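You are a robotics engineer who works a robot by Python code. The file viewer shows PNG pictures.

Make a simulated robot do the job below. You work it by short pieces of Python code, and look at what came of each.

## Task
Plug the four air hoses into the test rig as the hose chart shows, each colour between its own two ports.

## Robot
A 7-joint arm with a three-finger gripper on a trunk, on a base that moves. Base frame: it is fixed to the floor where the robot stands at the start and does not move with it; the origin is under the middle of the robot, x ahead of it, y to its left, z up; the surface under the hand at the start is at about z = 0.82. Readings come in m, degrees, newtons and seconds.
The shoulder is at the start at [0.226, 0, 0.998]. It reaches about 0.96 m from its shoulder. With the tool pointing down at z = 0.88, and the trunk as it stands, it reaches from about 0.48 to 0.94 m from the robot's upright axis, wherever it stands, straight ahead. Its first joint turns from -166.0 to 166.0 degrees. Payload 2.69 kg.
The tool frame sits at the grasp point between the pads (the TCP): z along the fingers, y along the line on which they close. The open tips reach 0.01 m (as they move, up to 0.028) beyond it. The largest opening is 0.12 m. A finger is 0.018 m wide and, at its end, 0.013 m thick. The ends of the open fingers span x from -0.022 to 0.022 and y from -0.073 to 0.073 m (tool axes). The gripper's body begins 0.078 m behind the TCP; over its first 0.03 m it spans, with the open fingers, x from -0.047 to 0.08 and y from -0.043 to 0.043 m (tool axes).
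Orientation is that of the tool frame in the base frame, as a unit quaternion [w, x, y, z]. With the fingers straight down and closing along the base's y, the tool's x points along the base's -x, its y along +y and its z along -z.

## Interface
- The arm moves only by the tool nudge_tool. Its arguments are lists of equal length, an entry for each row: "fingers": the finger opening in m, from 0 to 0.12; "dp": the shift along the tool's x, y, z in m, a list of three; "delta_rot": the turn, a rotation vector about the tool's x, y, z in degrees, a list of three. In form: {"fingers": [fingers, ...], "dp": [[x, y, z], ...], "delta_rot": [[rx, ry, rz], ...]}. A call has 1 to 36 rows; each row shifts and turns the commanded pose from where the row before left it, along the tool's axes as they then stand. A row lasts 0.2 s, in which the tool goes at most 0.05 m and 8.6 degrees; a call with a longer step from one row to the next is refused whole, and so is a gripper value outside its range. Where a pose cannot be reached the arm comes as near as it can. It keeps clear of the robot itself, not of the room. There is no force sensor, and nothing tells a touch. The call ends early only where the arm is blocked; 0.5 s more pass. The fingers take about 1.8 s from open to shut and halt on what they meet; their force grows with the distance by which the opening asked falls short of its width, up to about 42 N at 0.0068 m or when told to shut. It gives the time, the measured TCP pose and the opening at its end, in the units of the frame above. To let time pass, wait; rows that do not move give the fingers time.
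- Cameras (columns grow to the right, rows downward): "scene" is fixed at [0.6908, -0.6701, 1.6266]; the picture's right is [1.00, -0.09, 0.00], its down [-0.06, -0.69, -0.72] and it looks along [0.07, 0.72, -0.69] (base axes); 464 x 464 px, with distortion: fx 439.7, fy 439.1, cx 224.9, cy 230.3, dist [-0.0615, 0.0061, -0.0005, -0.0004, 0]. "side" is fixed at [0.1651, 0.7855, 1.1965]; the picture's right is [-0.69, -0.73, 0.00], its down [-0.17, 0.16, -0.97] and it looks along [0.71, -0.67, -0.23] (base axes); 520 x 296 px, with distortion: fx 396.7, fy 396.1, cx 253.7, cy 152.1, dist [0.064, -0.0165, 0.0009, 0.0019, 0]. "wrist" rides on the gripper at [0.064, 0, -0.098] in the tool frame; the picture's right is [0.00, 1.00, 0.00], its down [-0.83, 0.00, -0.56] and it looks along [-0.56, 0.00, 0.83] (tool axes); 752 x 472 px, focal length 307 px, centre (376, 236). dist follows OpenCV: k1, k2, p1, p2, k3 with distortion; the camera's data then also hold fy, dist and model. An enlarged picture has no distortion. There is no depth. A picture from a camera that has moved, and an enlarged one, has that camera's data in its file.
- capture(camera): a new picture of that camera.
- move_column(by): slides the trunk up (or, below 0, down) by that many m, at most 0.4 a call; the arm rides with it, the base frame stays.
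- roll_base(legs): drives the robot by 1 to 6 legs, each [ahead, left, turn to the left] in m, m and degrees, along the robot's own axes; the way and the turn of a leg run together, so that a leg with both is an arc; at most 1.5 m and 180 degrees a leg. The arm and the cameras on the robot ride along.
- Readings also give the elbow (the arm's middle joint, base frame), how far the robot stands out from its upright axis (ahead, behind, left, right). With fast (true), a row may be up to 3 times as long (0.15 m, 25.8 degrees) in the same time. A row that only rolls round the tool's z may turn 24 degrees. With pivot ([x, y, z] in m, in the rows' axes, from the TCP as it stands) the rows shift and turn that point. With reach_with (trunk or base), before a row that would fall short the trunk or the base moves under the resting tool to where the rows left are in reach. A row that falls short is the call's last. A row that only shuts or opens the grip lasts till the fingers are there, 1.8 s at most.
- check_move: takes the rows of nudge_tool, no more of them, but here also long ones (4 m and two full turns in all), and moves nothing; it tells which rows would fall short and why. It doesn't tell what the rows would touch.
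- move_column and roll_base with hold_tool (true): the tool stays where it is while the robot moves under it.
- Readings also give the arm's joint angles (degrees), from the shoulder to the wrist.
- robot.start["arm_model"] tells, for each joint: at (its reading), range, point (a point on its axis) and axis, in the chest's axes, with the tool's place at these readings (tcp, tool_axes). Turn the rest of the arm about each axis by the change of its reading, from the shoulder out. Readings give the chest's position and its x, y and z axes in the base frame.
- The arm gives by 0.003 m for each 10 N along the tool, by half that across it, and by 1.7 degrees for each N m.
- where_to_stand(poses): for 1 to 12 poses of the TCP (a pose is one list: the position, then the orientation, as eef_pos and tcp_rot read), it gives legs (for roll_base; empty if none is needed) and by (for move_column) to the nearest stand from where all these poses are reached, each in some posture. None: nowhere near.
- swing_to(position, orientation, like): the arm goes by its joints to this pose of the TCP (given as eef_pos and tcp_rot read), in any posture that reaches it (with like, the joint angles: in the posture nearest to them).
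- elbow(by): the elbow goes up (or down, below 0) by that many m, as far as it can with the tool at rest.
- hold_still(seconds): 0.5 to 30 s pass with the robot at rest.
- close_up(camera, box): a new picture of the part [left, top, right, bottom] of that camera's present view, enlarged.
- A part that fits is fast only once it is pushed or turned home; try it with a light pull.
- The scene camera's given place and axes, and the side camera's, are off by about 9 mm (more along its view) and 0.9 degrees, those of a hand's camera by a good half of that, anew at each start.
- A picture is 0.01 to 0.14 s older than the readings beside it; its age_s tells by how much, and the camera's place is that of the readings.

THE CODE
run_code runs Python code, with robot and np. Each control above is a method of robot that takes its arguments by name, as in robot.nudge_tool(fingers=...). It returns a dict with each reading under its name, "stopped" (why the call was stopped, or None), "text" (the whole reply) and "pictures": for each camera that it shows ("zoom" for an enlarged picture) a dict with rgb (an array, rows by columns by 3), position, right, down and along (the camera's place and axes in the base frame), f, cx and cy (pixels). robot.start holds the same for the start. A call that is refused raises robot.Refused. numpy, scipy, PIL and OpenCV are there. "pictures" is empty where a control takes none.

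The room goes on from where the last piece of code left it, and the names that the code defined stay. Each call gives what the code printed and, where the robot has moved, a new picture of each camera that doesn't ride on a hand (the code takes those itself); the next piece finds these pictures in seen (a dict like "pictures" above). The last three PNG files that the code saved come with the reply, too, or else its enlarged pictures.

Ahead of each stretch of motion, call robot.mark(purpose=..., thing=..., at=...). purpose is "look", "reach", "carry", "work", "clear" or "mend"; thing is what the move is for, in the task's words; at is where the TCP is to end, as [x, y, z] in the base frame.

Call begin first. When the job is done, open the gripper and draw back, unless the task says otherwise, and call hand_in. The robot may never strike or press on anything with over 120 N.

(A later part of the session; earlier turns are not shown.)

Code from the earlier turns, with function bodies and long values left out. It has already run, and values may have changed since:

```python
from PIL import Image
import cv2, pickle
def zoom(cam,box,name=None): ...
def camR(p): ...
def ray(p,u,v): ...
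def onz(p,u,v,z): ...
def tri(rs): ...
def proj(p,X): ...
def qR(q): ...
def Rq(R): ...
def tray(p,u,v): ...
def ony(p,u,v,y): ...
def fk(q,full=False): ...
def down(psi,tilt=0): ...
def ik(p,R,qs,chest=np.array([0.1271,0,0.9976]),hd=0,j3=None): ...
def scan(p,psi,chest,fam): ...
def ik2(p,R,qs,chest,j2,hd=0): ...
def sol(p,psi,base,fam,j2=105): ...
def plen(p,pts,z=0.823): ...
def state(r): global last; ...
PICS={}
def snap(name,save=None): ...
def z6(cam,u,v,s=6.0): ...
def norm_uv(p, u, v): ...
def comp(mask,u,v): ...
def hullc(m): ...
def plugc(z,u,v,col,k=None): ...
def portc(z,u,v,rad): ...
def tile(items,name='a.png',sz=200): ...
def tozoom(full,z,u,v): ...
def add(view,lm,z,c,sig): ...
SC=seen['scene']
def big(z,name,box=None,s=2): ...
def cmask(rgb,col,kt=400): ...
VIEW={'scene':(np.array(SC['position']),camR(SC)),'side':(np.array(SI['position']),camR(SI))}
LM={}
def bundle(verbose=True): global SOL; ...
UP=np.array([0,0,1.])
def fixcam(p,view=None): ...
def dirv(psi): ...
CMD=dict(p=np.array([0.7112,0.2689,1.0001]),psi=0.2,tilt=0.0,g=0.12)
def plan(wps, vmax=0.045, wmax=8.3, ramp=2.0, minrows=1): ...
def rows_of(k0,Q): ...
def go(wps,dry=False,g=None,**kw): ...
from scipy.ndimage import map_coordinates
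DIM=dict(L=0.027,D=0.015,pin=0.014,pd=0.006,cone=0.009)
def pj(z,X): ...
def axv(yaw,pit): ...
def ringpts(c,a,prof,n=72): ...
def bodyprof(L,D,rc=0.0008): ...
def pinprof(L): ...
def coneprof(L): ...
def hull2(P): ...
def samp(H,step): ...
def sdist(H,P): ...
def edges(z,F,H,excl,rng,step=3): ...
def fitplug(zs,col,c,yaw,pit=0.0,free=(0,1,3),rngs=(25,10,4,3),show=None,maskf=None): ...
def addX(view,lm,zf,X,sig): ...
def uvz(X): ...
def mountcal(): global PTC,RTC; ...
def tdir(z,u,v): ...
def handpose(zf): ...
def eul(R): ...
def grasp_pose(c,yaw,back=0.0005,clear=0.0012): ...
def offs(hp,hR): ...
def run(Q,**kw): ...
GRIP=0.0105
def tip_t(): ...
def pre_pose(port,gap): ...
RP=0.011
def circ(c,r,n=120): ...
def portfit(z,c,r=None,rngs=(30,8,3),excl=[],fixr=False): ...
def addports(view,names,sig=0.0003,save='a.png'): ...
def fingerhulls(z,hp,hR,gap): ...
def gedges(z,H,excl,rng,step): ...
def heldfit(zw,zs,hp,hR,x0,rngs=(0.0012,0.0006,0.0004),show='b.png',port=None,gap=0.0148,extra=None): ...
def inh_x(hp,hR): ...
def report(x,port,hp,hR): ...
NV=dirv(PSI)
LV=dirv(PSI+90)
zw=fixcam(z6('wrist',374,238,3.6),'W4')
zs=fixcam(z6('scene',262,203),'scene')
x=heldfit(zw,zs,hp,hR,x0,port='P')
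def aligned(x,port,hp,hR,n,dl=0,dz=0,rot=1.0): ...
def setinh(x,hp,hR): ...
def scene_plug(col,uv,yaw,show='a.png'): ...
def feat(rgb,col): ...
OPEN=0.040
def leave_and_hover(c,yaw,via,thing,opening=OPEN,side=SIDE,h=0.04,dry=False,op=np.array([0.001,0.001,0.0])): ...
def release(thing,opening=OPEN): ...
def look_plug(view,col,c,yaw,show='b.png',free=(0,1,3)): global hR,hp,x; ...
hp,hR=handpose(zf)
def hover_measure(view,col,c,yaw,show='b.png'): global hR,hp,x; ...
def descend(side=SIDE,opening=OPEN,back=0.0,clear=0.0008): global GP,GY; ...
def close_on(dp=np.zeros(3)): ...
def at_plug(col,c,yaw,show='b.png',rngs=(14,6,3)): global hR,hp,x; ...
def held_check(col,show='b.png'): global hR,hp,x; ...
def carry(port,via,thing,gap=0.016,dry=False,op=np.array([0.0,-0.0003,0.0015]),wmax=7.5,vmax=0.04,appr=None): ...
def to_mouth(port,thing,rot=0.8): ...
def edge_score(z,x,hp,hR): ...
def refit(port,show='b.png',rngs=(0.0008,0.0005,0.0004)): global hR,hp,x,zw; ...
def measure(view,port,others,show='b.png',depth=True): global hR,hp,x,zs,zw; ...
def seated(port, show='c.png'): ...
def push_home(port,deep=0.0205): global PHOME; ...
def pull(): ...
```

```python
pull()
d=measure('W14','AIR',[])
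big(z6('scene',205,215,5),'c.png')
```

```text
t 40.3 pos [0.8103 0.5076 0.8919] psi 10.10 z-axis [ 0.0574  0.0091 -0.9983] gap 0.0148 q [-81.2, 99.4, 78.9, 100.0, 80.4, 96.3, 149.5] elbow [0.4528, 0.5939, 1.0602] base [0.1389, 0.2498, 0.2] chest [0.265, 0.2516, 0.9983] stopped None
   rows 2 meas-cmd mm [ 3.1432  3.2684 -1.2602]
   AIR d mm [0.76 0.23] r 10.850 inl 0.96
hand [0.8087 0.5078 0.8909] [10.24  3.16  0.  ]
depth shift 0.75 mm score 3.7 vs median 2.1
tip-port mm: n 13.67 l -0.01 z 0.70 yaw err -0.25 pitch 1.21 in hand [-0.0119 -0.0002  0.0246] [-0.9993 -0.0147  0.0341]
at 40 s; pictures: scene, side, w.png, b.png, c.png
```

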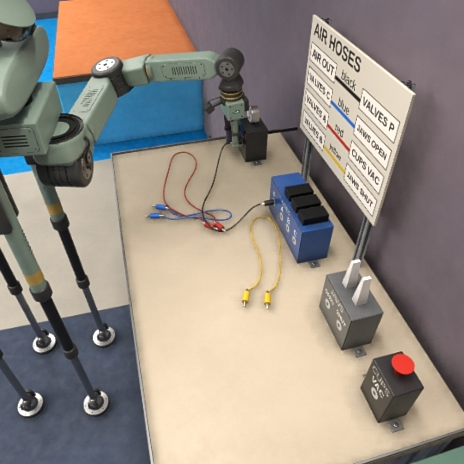

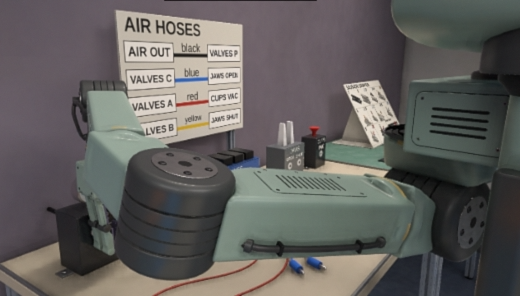

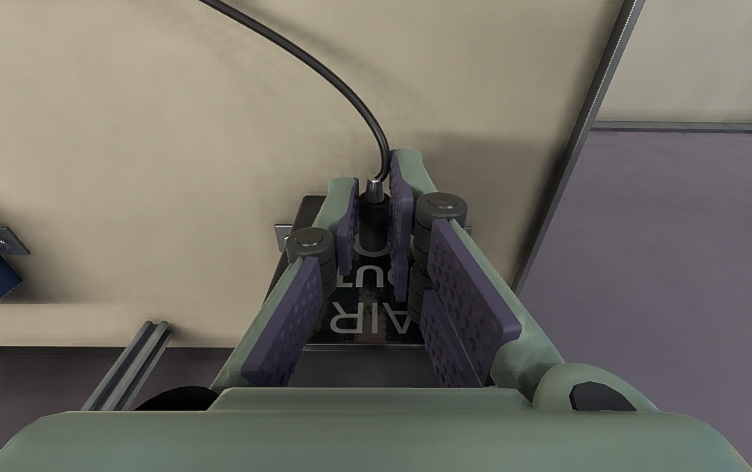

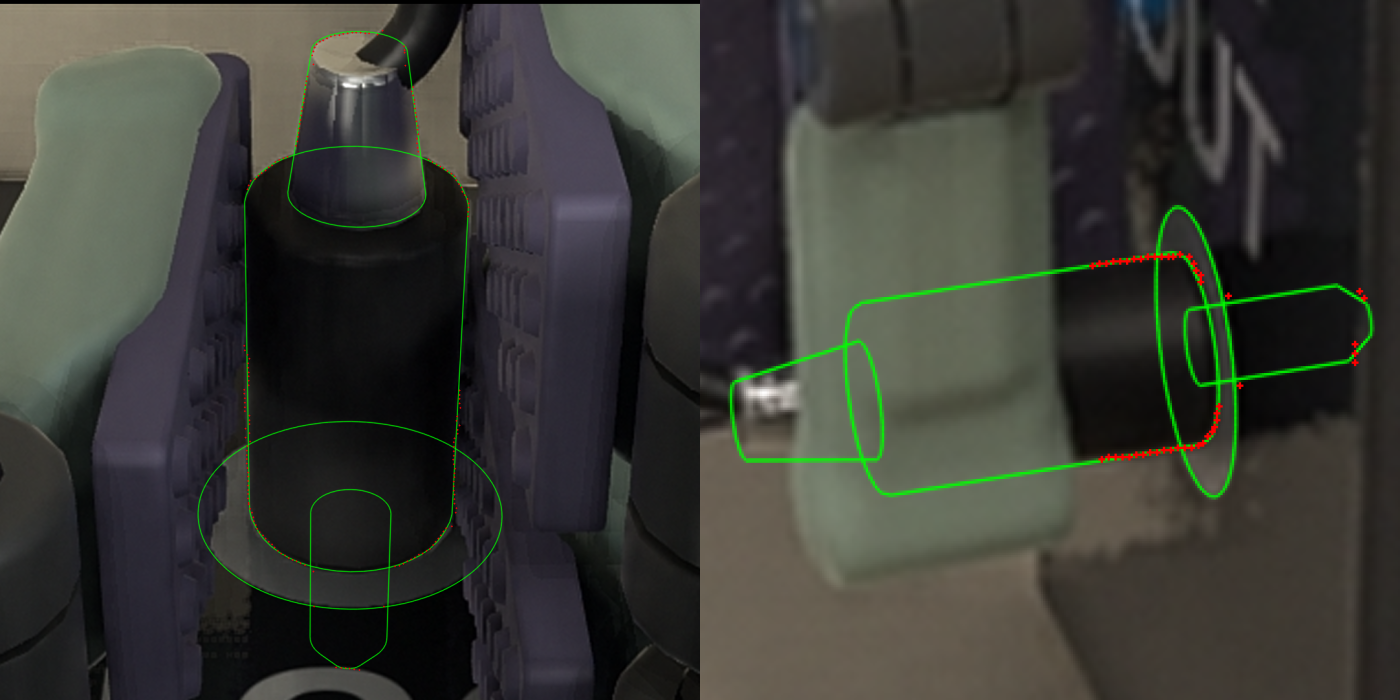

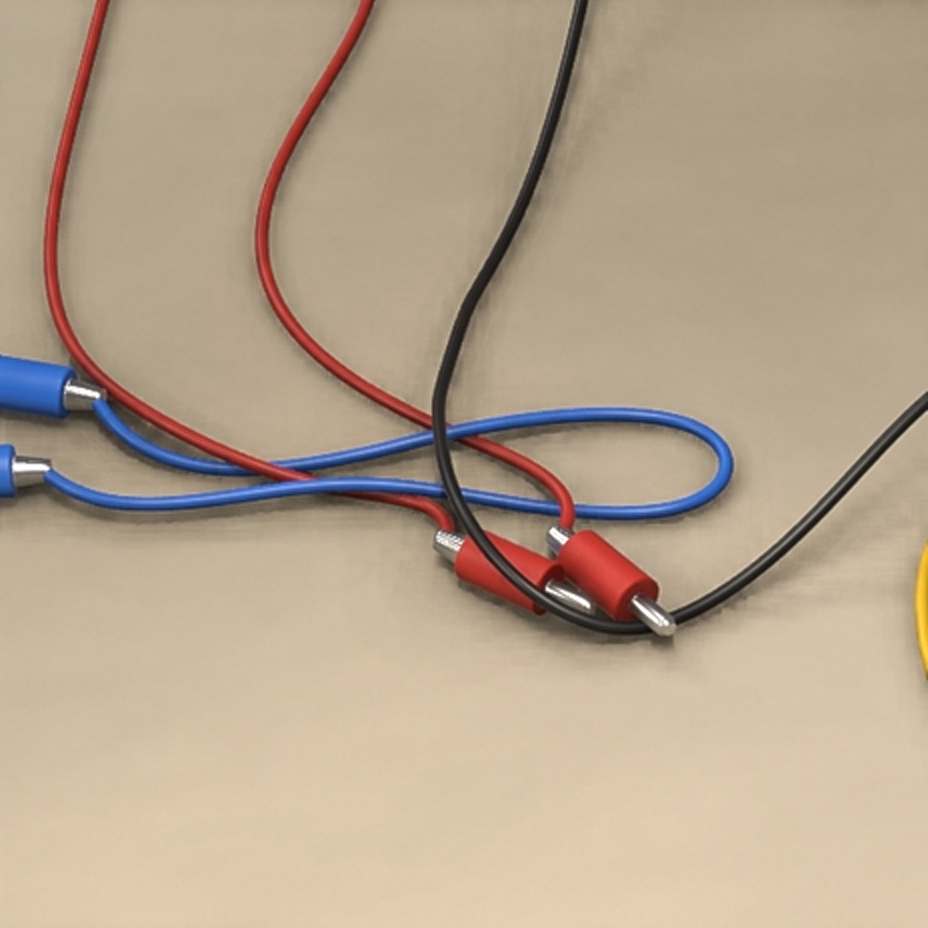

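```python
def topview(z,cx,cy,half,zz=None,ppm=None,name='a.png',grid=0.02,sz=1000):
    zz=zz or SOL['zp'];ppm=sz/(2*half);xs=cx+(np.arange(sz)-sz/2+.5)/ppm;ys=cy-(np.arange(sz)-sz/2+.5)/ppm
    X,Y=np.meshgrid(xs,ys);uv=pj(z,np.c_[X.ravel(),Y.ravel(),np.full(X.size,zz)]).reshape(sz,sz,2).astype(np.float32)-0.5
    im=cv2.remap(z['rgb'],uv[...,0],uv[...,1],cv2.INTER_CUBIC)
    for g in np.arange(np.ceil((cx-half)/grid),(cx+half)/grid)*grid:
        u=int((g-cx)*ppm+sz/2);im[::6,min(u,sz-1)]=(0,90,0);cv2.putText(im,'%.2f'%g,(u+2,14),0,0.45,(0,70,0),1)
    for g in np.arange(np.ceil((cy-half)/grid),(cy+half)/grid)*grid:
        v=int(-(g-cy)*ppm+sz/2);im[min(v,sz-1),::6]=(0,90,0);cv2.putText(im,'%.2f'%g,(2,v-3),0,0.45,(0,70,0),1)
    Image.fromarray(im).save(name);return im
z=fixcam(z6('scene',213,220),'scene');_=topview(z,0.73,0.18,0.09)
z=fixcam(zoom('scene',[120,120,320,320]),'scene');_=topview(z,0.72,0.22,0.33,zz=0.82,name='b.png',grid=0.05)
```

```text
at 40 s; pictures: a.png, b.png
```

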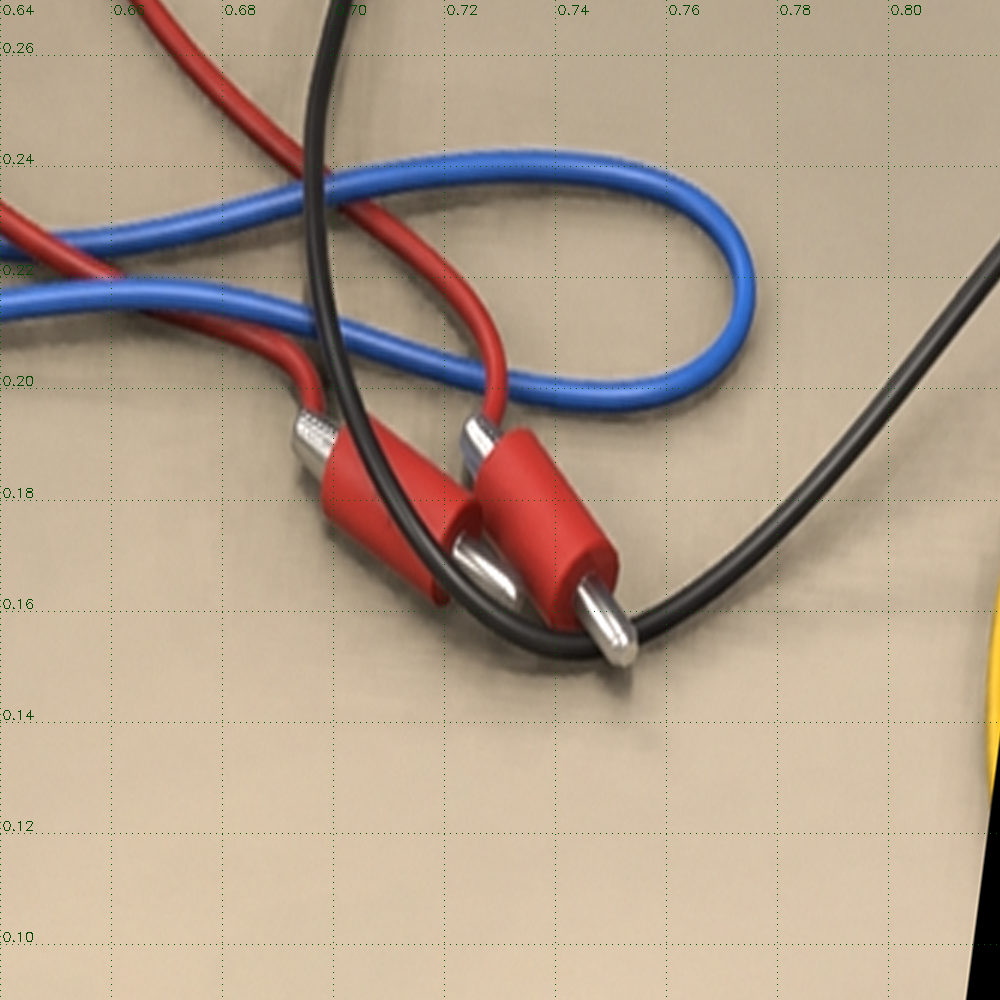

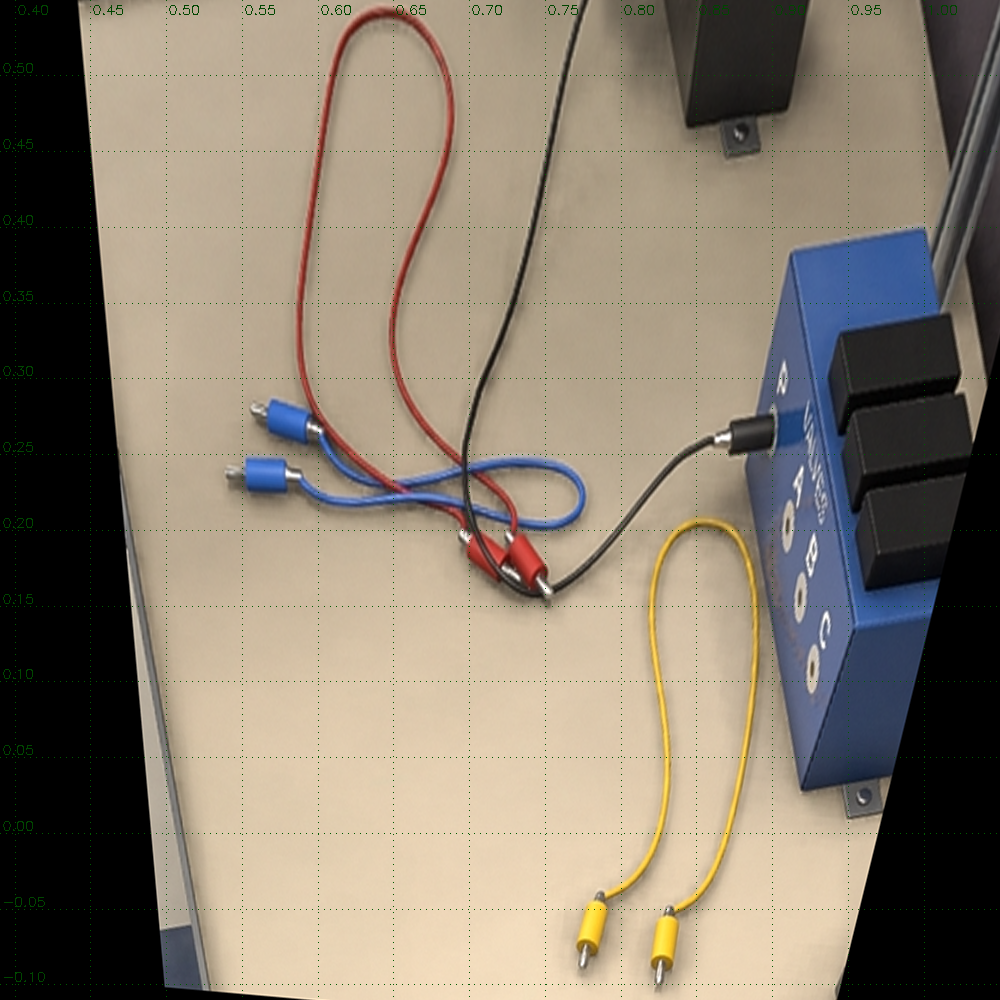

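```python
release('black hose, plug in AIR OUT')
c0=CMD['p'].copy()
r=go([(c0+UP*0.03-NV*0.01,CMD['psi'],OPEN),(np.array([0.755,0.485,0.965]),8,OPEN),(np.array([0.685,0.455,0.98]),0,OPEN,0.0)],g=OPEN)
b0=np.array(r['robot x, y, heading'][:2])
robot.mark(purpose='reach',thing='yellow hose',at=[0.73,0.175,0.98])
r=robot.roll_base(legs=[[0.045,-0.28,0]]);p,R=state(r)
CMD['p']=p.copy();CMD['psi']=eul(R)[0]
Wc=snap('W15','w.png')
zc=z6('wrist',*proj(fixcam(Wc),np.array([0.73,0.19,0.825])),2.6);big(zc,'a.png',s=1.5)
big(z6('scene',238,140),'c.png')
```

```text
t 41.0 pos [0.8071 0.5068 0.8934] psi 10.10 z-axis [ 0.0574  0.0091 -0.9983] gap 0.0398 q [-81.5, 99.4, 78.7, 100.4, 80.3, 96.4, 149.3] elbow [0.4516, 0.5957, 1.0613] base [0.1385, 0.2497, 0.2] chest [0.2642, 0.2513, 0.9977] stopped None
   rows 1 meas-cmd mm [-0.0568  2.4684  0.2398]
t 42.7 pos [0.6842 0.4581 0.9803] psi 0.23 z-axis [ 0.002  0.004 -1.   ] gap 0.0398 q [-95.4, 107.0, 65.1, 116.6, 63.2, 103.2, 151.8] elbow [0.3623, 0.5924, 1.1156] base [0.1386, 0.2497, 0.2] chest [0.2638, 0.2506, 0.9971] stopped None
   rows 6 meas-cmd mm [-0.8  3.1  0.3]
t 45.3 pos [0.7305 0.1747 0.9793] psi 0.23 z-axis [ 0.002  0.004 -1.   ] gap 0.0398 q [-95.3, 107.1, 65.1, 116.5, 63.2, 103.2, 151.7] elbow [0.4106, 0.3087, 1.119] base [0.1818, -0.0319, 0.2] chest [0.3082, -0.032, 0.9962] stopped None
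at 45 s; pictures: scene, side, w.png, a.png, c.png
```

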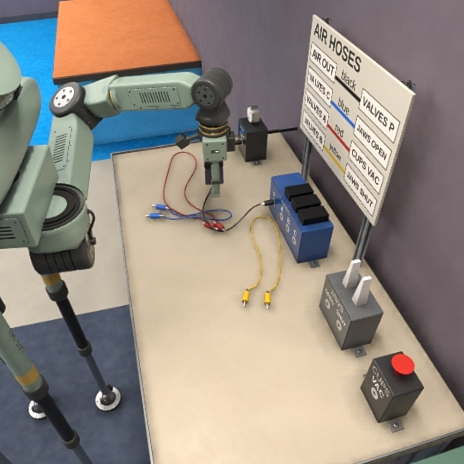

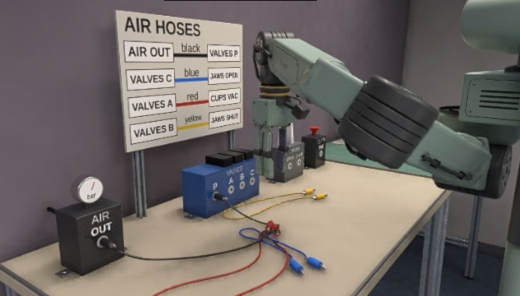

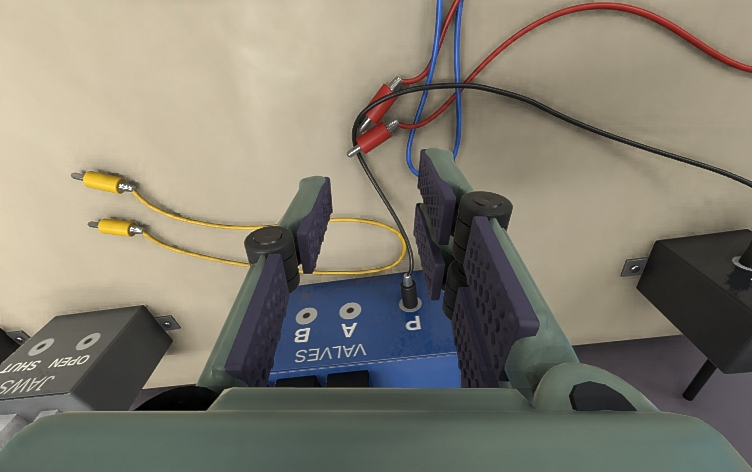

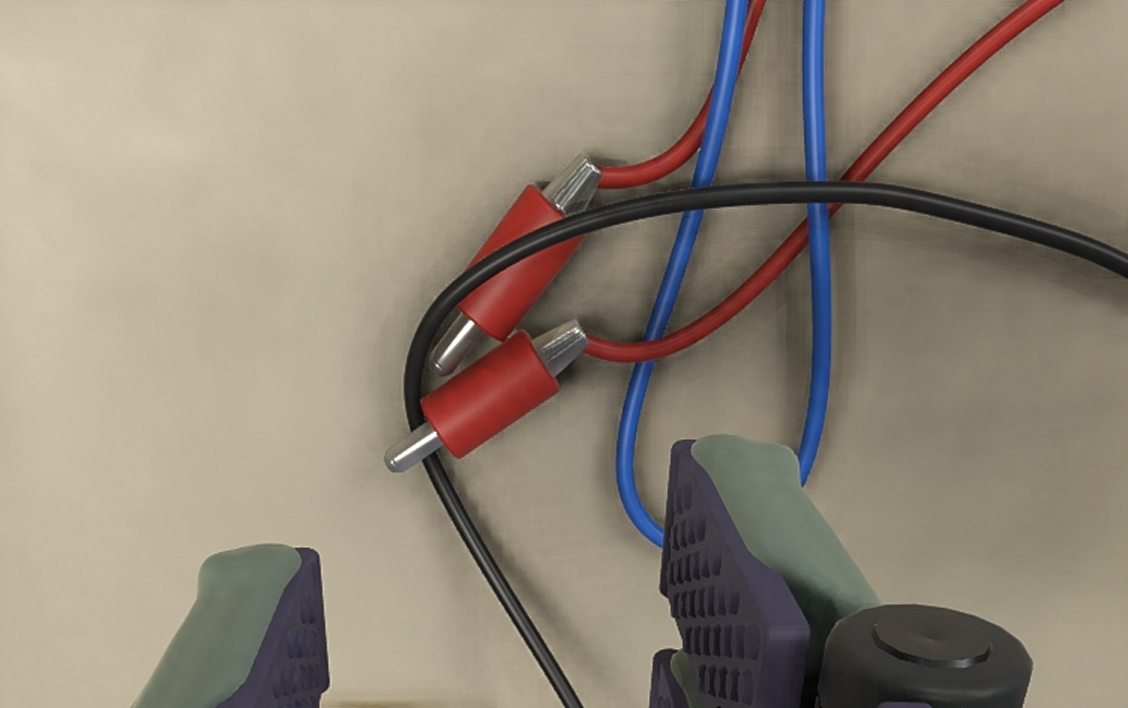

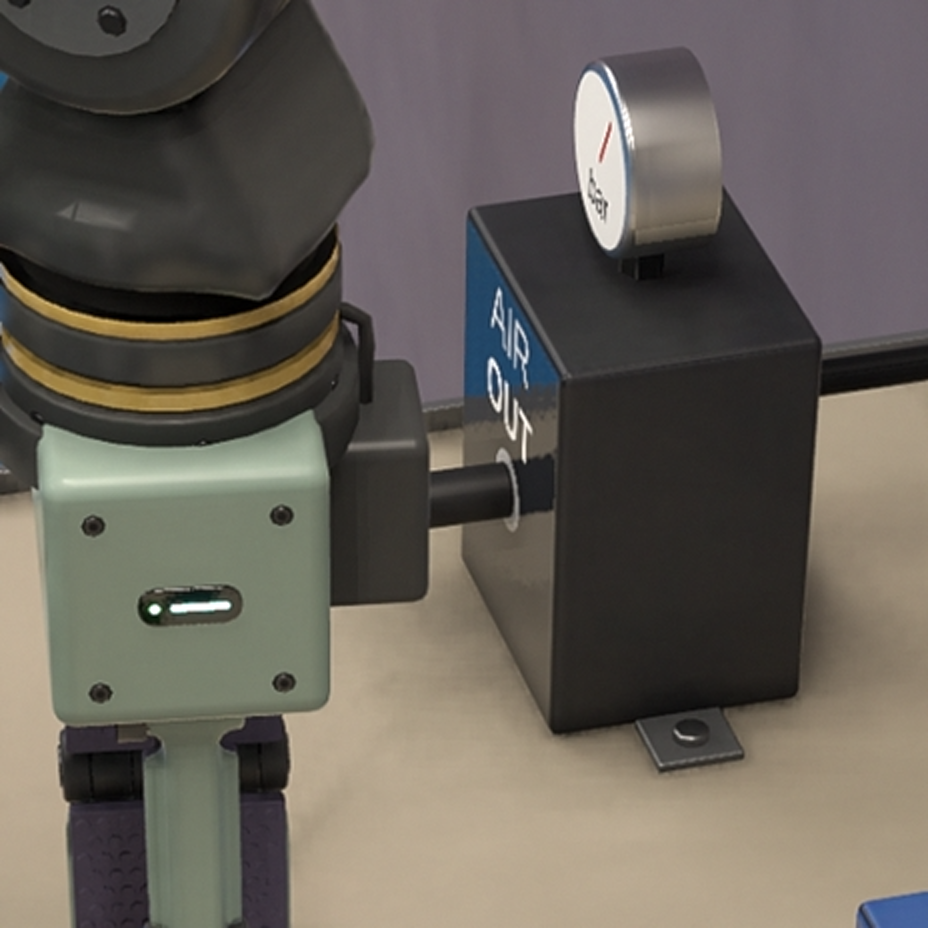

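```python
addports('W15',['A','B','OPEN','SHUT']);bundle(False);print(SOL['dv']['W15']*1e3,SOL['zp'])
zw_=fixcam(zc,'W15');zs_=fixcam(z6('scene',213,218),'scene');zi_=fixcam(z6('side',268,238),'side')
_=topview(zw_,0.73,0.19,0.08,name='a.png',grid=0.01)
big(zi_,'b.png')
PL={}
for nm,uv,yw_ in [('r1',(519/1.5,262/1.5),-35),('r2',(490/1.5,395/1.5),-58)]:
    xx,e=fitplug([zw_],'r',onz(zw_,*uv,SOL['zp']),yw_,rngs=(20,10,4));PL[nm]=(xx[:3],np.degrees(xx[3]));print(nm,PL[nm])
f0=fixcam(Wc,'W15')
for nm,uv,yw_ in [('y1',(102,182),-108),('y2',(115,227),-100)]:
    zf=fixcam(z6('wrist',*uv),'W15');xx,e=fitplug([zf],'y',onz(f0,*uv,SOL['zp']),yw_,rngs=(30,10,4));PL[nm]=(xx[:3],np.degrees(xx[3]));print(nm,PL[nm])
# height of the black hose: along each wrist ray, where the scene picture is darkest
zs2=fixcam(zoom('scene',[190,150,290,250]),'scene');Fd=cv2.GaussianBlur(zs2['rgb'].max(2).astype(np.float32),(0,0),1.5)
zi2=fixcam(zoom('side',[100,190,300,290]),'side');Fi=cv2.GaussianBlur(zi2['rgb'].max(2).astype(np.float32),(0,0),1.0)
pts=[(zw_,u/1.5,v/1.5) for u,v in [(568,700),(500,588),(450,500),(413,385),(432,318),(480,270),(560,230),(650,206),(760,191),(880,196),(1000,225),(1120,263)]]+[(f0,u,v) for u,v in [(560,116),(620,138),(690,160),(745,182)]]
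for p_,u,v in pts:
    hs=np.arange(0.816,0.87,0.0005);X=np.array([onz(p_,u,v,h) for h in hs]);o=[]
    for zz_,F in[(zs2,Fd),(zi2,Fi)]:
        uv=pj(zz_,X);val=map_coordinates(F,[uv[:,1]-.5,uv[:,0]-.5],order=1,mode='nearest');k=val.argmin();o.append((np.round(X[k],3),int(val[k])))
    print(o)
```

```text
W15 A d mm [1.01 0.79] r 11.013 inl 1.00
W15 B d mm [1.14 0.95] r 10.961 inl 1.00
W15 OPEN d mm [2.37 1.75] r 10.981 inl 1.00
W15 SHUT d mm [2.62 1.99] r 10.976 inl 1.00
[-0.0114 -0.5796 -0.2159  0.8079  0.7222 -1.6664] 0.8243272074744609
r1 (array([0.7128, 0.1793, 0.8243]), np.float64(-38.75663934777051))
r2 (array([0.7387, 0.1742, 0.8243]), np.float64(-55.18580047191316))
y1 (array([ 0.7806, -0.0655,  0.8243]), np.float64(-104.85186404843284))
y2 (array([ 0.8281, -0.0757,  0.8243]), np.float64(-98.51457071458042))
[(array([0.806, 0.193, 0.836]), 74), (array([0.806, 0.193, 0.836]), 67)]
[(array([0.783, 0.177, 0.824]), 63), (array([0.783, 0.177, 0.824]), 66)]
[(array([0.764, 0.165, 0.819]), 46), (array([0.764, 0.165, 0.819]), 45)]
[(array([0.738, 0.158, 0.821]), 41), (array([0.737, 0.158, 0.823]), 100)]
[(array([0.723, 0.162, 0.824]), 46), (array([0.723, 0.162, 0.823]), 61)]
[(array([0.713, 0.172, 0.831]), 66), (array([0.712, 0.172, 0.832]), 64)]
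[(array([0.7  , 0.186, 0.865]), 54), (array([0.705, 0.187, 0.833]), 52)]
[(array([0.698, 0.202, 0.85 ]), 48), (array([0.701, 0.204, 0.831]), 40)]
[(array([0.699, 0.225, 0.828]), 50), (array([0.699, 0.225, 0.828]), 43)]
[(array([0.699, 0.249, 0.828]), 46), (array([0.7  , 0.25 , 0.824]), 38)]
[(array([0.705, 0.274, 0.825]), 40), (array([0.705, 0.276, 0.82 ]), 39)]
[(array([0.712, 0.302, 0.82 ]), 36), (array([0.712, 0.302, 0.819]), 38)]
[(array([0.721, 0.325, 0.82 ]), 37), (array([0.722, 0.326, 0.818]), 39)]
[(array([0.725, 0.342, 0.87 ]), 44), (array([0.738, 0.379, 0.822]), 46)]
[(array([0.758, 0.456, 0.816]), 85), (array([0.752, 0.436, 0.834]), 52)]
[(array([0.756, 0.449, 0.87 ]), 121), (array([0.766, 0.479, 0.847]), 55)]
at 45 s; pictures: a.png, b.png
```

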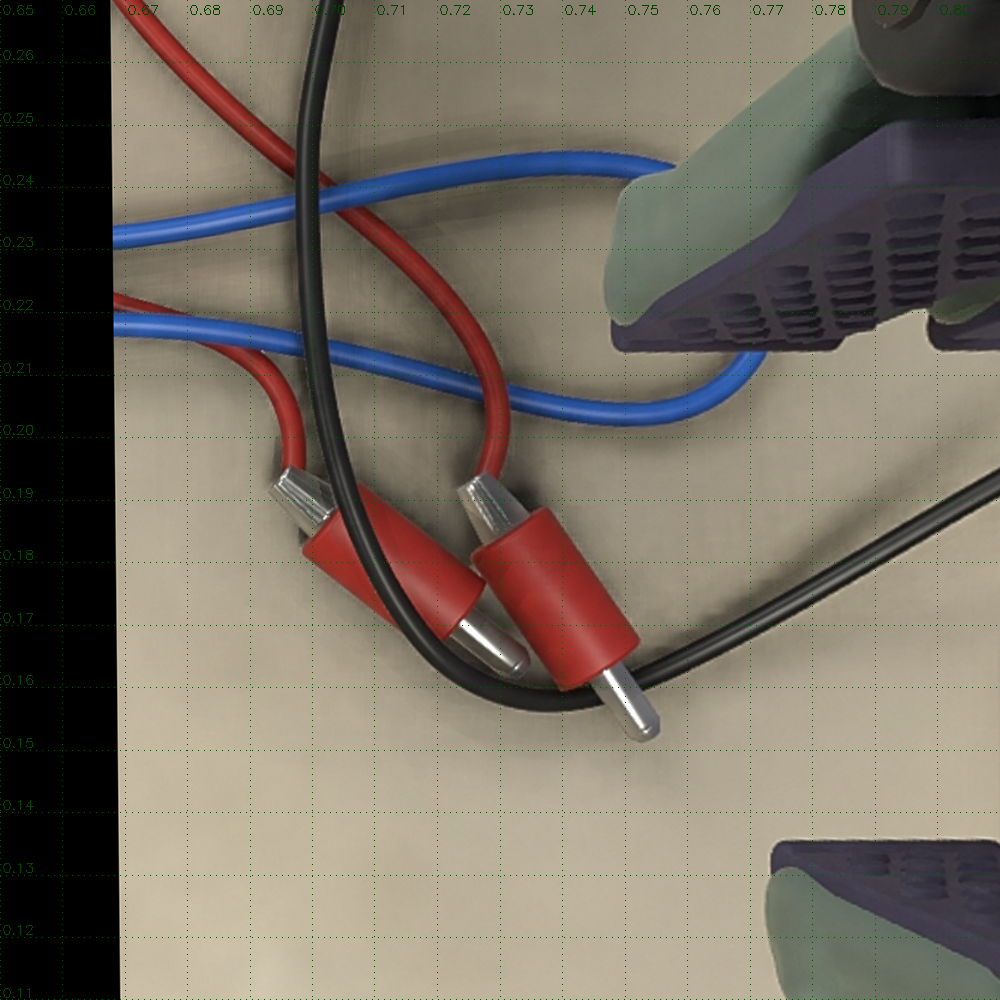

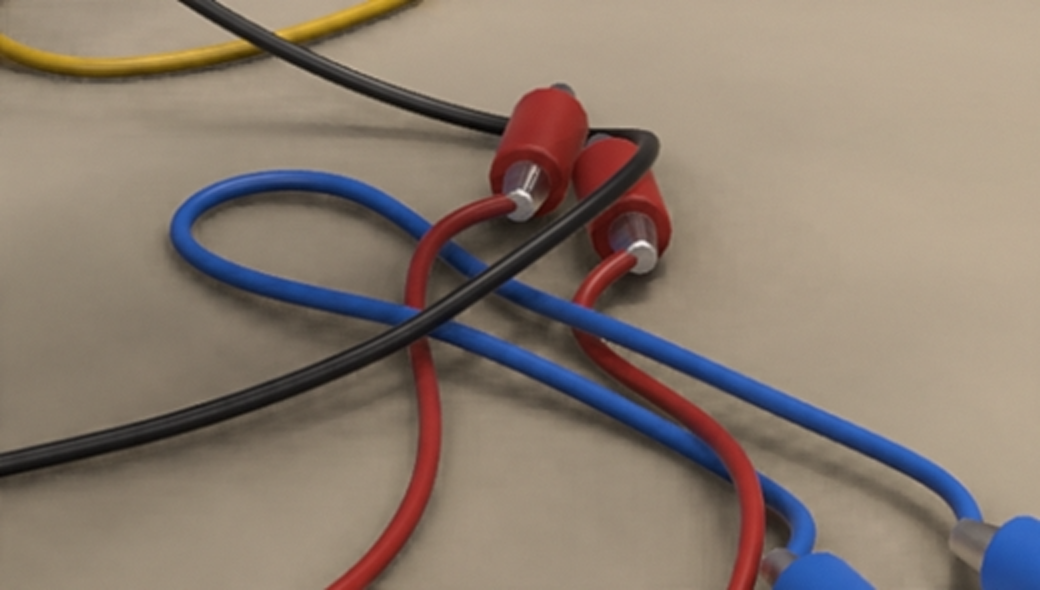

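```python
mountcal()
hp,hR=handpose(fixcam(Wc,'W15'));op,oy,ot=offs(hp,hR);print(op,oy,ot)
TAB=SOL['zp']-0.0074
hA,hB=np.array([0.705,0.275,0]),np.array([0.7215,0.3255,0]);hm=np.array([0.7096,0.293,0]);hy=76.0
op=np.array([op[0],op[1],0.0014])
tp=hm+UP*(TAB+0.0272-0.0003)+op
robot.mark(purpose='mend',thing='black hose, slack off the red plugs',at=tp.tolist())
r=go([(tp+UP*0.045+[0.003,-0.015,0],hy-6,0.016,0.0),(tp+UP*0.012,hy,0.016,0.0),(tp,hy,0.016,0.0)],g=0.016,vmax=0.03)
snap('W16','w.png');z=z6('wrist',376,200,3.5);big(z,'a.png',s=1.5);print(handpose(fixcam(z))[0])
big(z6('side',240,258),'c.png')
```

```text
[0.0001 0.0002 0.0012] 0.022229171775990153 -0.043864837822189376
t 48.1 pos [0.7088 0.2961 0.8483] psi 75.87 z-axis [-0.0009  0.0044 -1.    ] gap 0.0156 q [-105.8, 106.3, 87.3, 114.0, 74.3, 86.0, 96.1] elbow [0.3502, 0.3122, 1.0984] base [0.1829, -0.0279, 0.4] chest [0.3083, -0.0299, 0.9972] stopped None
   rows 13 meas-cmd mm [-0.9052  2.8778  3.0728]
[0.7085 0.2949 0.8459]
at 48 s; pictures: scene, side, w.png, a.png, c.png
```

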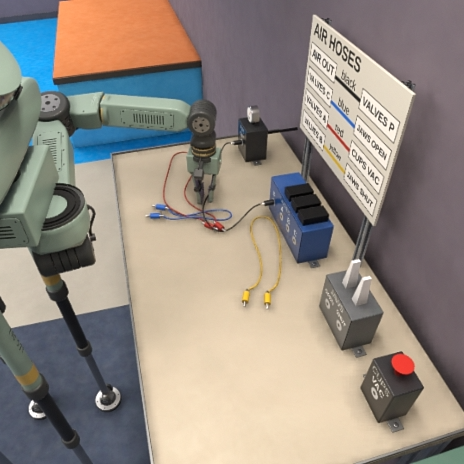

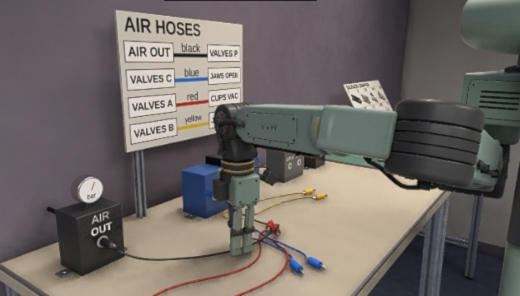

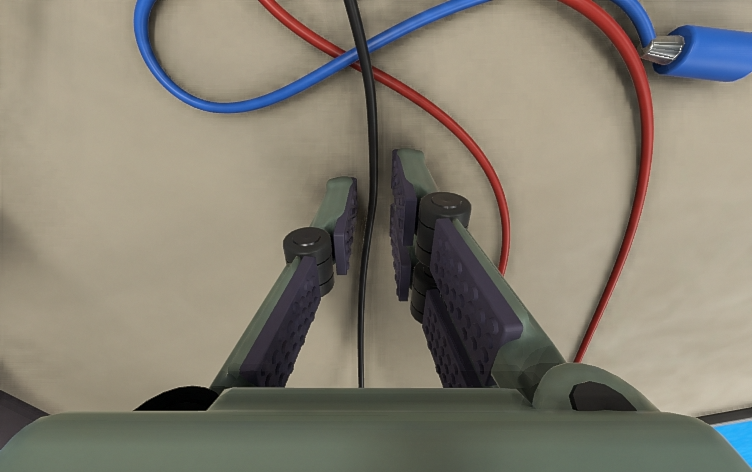

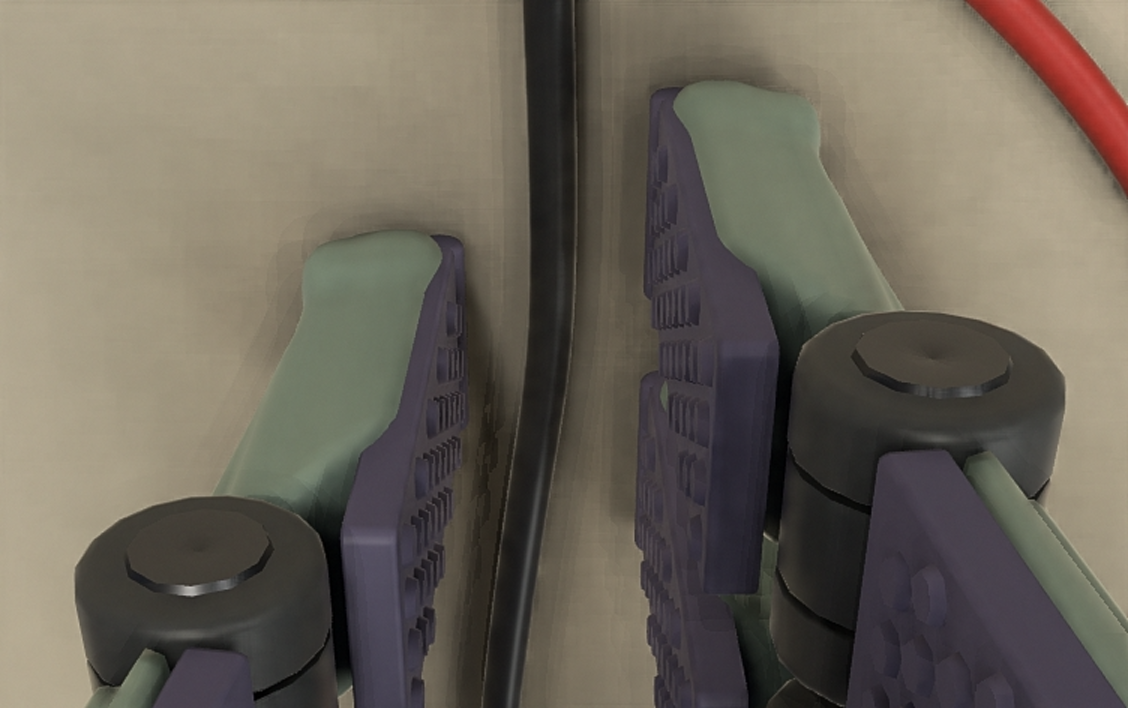

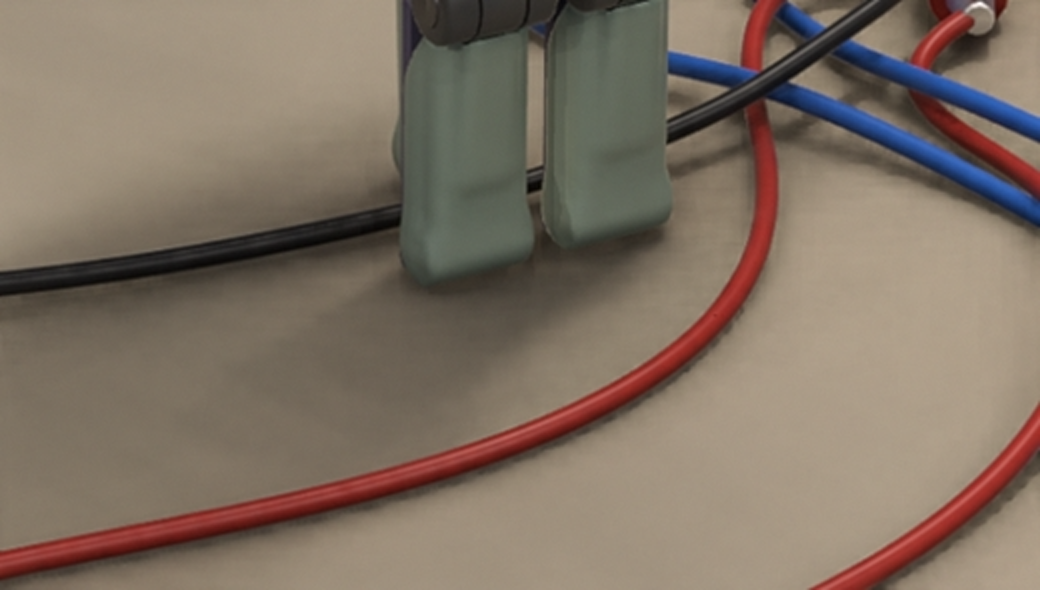

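```python
r=run(np.array([np.r_[CMD['p'],CMD['psi'],0.0,CMD['tilt']]]))
big(z6('wrist',376,200,3.5),'a.png',s=1.2)
if r['finger_gap']>0.001:
    c0=CMD['p'].copy()
    r=go([(c0+[0.003,-0.003,0.03],hy,0.0),(c0+[0.02,0.01,0.09],hy+8,0.0),(c0+[0.02,0.06,0.125],hy+22,0.0)],g=0.0,vmax=0.018)
    big(z6('scene',222,205,4),'c.png');big(z6('side',250,225,3),'b.png')
```

```text
t 49.3 pos [0.7093 0.2963 0.8466] psi 75.87 z-axis [-0.0025  0.0032 -1.    ] gap 0.0029 q [-105.9, 106.2, 87.3, 114.1, 74.3, 85.9, 96.2] elbow [0.3491, 0.3101, 1.0966] base [0.1829, -0.0279, 0.4] chest [0.3085, -0.0297, 0.997] stopped None
   rows 1 meas-cmd mm [-0.4052  3.0778  1.3728]
t 52.0 pos [0.7292 0.3545 0.9697] psi 98.11 z-axis [ 0.0013  0.0015 -1.    ] gap 0.0033 q [-101.4, 112.5, 79.3, 94.1, 66.6, 98.2, 85.5] elbow [0.3765, 0.3009, 1.1406] base [0.1829, -0.0279, 0.4] chest [0.3083, -0.0316, 0.9964] stopped None
   rows 11 meas-cmd mm [-0.5052  1.2778 -0.5272]
at 52 s; pictures: scene, side, a.png, c.png, b.png
```

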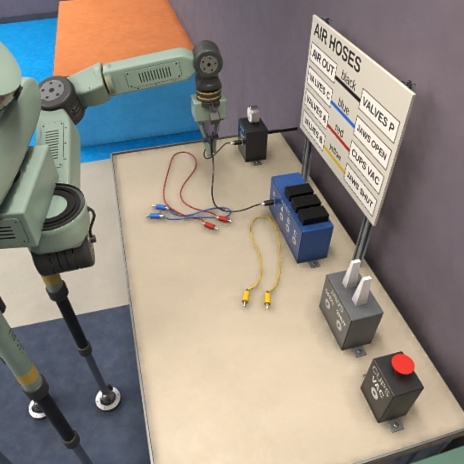

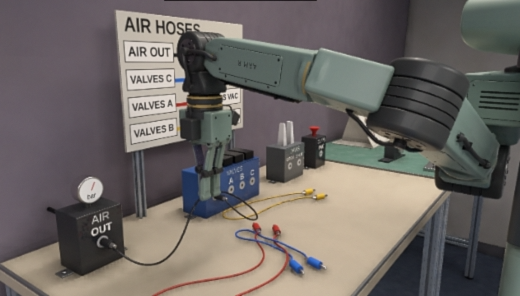

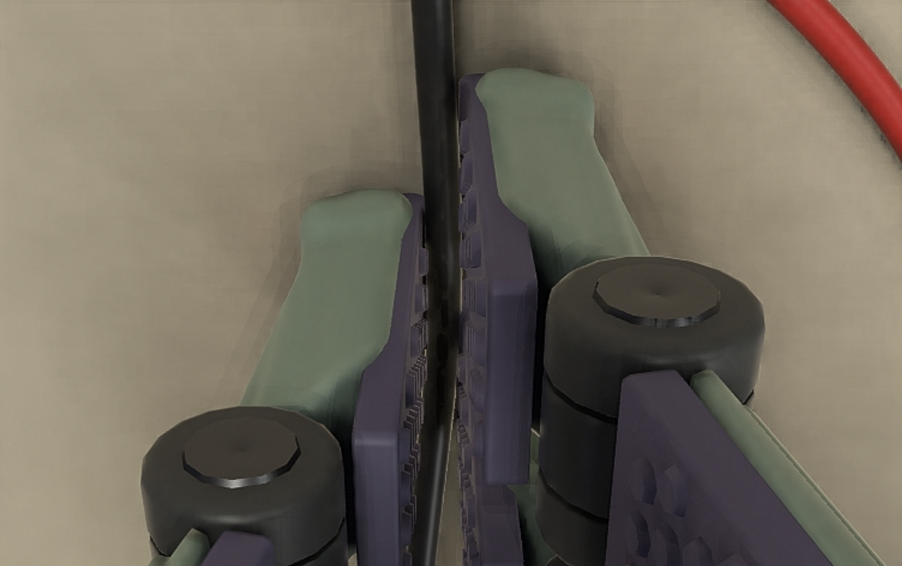

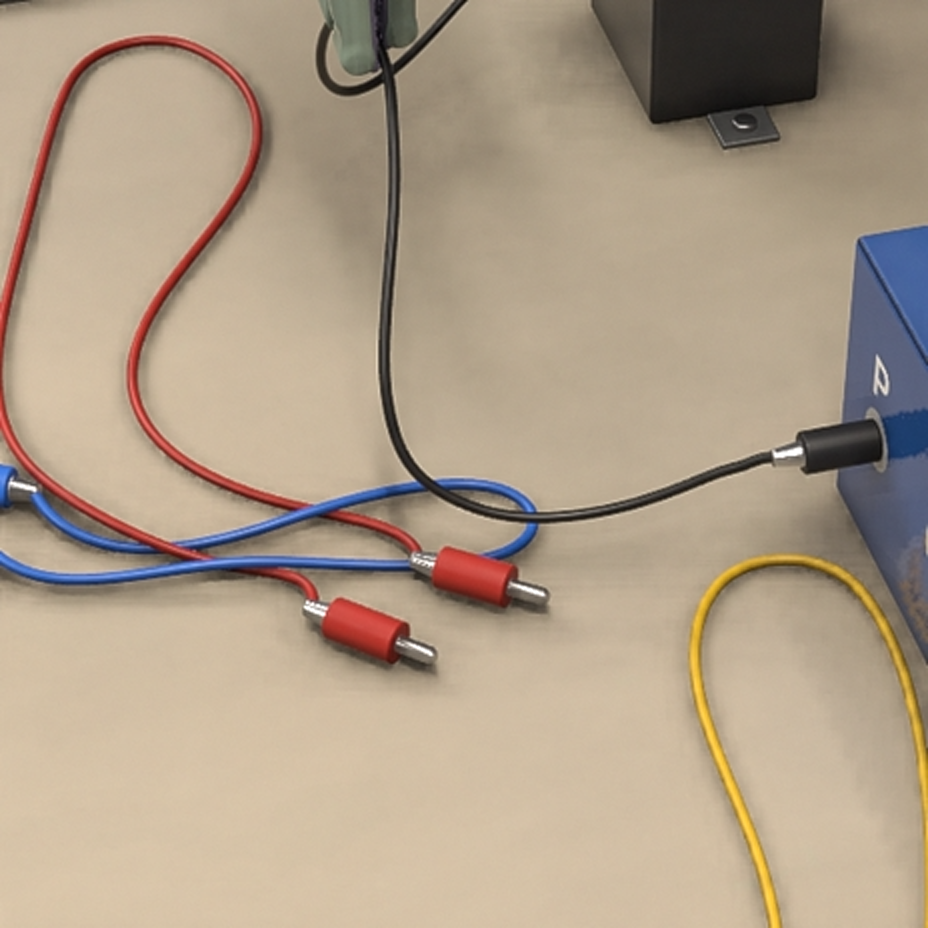

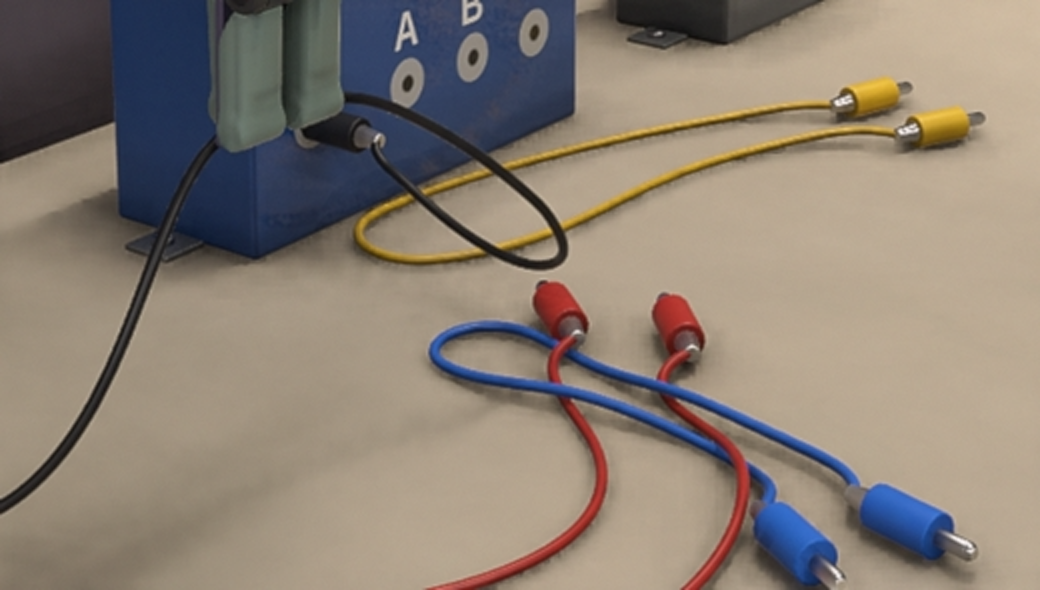

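```python
tp=np.array([0.722,0.425,0.851])
robot.mark(purpose='mend',thing='black hose, slack laid aside',at=tp.tolist())
r=go([(np.array([0.724,0.415,0.92]),110,0.0),(tp,113,0.0)],g=0.0,vmax=0.03)
robot.mark(purpose='clear',thing='black hose',at=[0.69,0.2,1.02])
r=run(np.array([np.r_[CMD['p'],CMD['psi'],OPEN,CMD['tilt']]]))
r=go([(tp+UP*0.04,110,OPEN),(np.array([0.705,0.34,0.98]),85,OPEN),(np.array([0.69,0.20,1.02]),45,OPEN)],g=OPEN)
z=fixcam(zoom('scene',[120,120,320,320]),'scene');_=topview(z,0.72,0.22,0.33,zz=0.82,name='b.png',grid=0.05)
snap('W17','w.png')
qn=np.array(r['joint angles']);ch=np.array(r['chest position'])
for tgt,ps in [([0.76,-0.05,1.0],-98),([0.70,-0.05,1.0],-98)]:
    qB,e=sol(tgt,ps,(ch[0]-0.1271,ch[1]),'B',110);print(qB,e)
    for s in np.linspace(0,1,7):
        t,R_=fk(qn+(qB-qn)*s);print('  ',np.round(t+ch,3),np.round(R_[:,2],2))
```

```text
t 53.9 pos [0.721  0.4273 0.8529] psi 112.84 z-axis [ 0. -0. -1.] gap 0.0033 q [-101.1, 103.8, 90.6, 89.4, 76.2, 89.5, 79.2] elbow [0.373, 0.3211, 1.0846] base [0.1829, -0.0279, 0.4] chest [0.3083, -0.0316, 0.9964] stopped None
   rows 8 meas-cmd mm [-1.   2.3  1.9]
t 54.9 pos [0.7209 0.4272 0.853 ] psi 112.84 z-axis [ 0. -0. -1.] gap 0.04 q [-101.1, 103.8, 90.6, 89.4, 76.2, 89.5, 79.2] elbow [0.373, 0.3211, 1.0846] base [0.1829, -0.0279, 0.4] chest [0.3083, -0.0316, 0.9964] stopped None
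   rows 1 meas-cmd mm [-1.1  2.2  2. ]
t 57.4 pos [0.6889 0.2    1.0208] psi 45.03 z-axis [ 0.004  0.006 -1.   ] gap 0.04 q [-103.2, 110.0, 59.6, 115.2, 58.1, 106.4, 112.9] elbow [0.3612, 0.3001, 1.1358] base [0.1829, -0.0279, 0.4] chest [0.3083, -0.0316, 0.9966] stopped None
   rows 11 meas-cmd mm [-1.1  0.   0.8]
[ -63  110   62  119 -122 -103   33] 0.0
   [0.689 0.199 1.022] [ 0.  0. -1.]
   [0.768 0.003 1.087] [ 0.23 -0.67 -0.71]
   [ 0.823 -0.095  1.231] [ 0.38 -0.92 -0.08]
   [ 0.909 -0.082  1.304] [ 0.68 -0.69  0.25]
   [ 0.976 -0.052  1.226] [ 0.92 -0.38 -0.06]
   [ 0.925 -0.057  1.073] [ 0.68 -0.22 -0.7 ]
   [ 0.761 -0.05   0.997] [-0.01  0.   -1.  ]
[ -69  110   55  128 -128 -102   28] 0.0
   [0.689 0.199 1.022] [ 0.  0. -1.]
   [ 0.756 -0.003  1.088] [ 0.22 -0.67 -0.71]
   [ 0.797 -0.107  1.233] [ 0.35 -0.93 -0.08]
   [ 0.871 -0.1    1.308] [ 0.64 -0.72  0.25]
   [ 0.929 -0.075  1.232] [ 0.9  -0.44 -0.06]
   [ 0.87  -0.075  1.079] [ 0.67 -0.27 -0.69]
   [ 0.701 -0.05   1.002] [ 0.   -0.01 -1.  ]
at 57 s; pictures: scene, side, b.png, w.png
```

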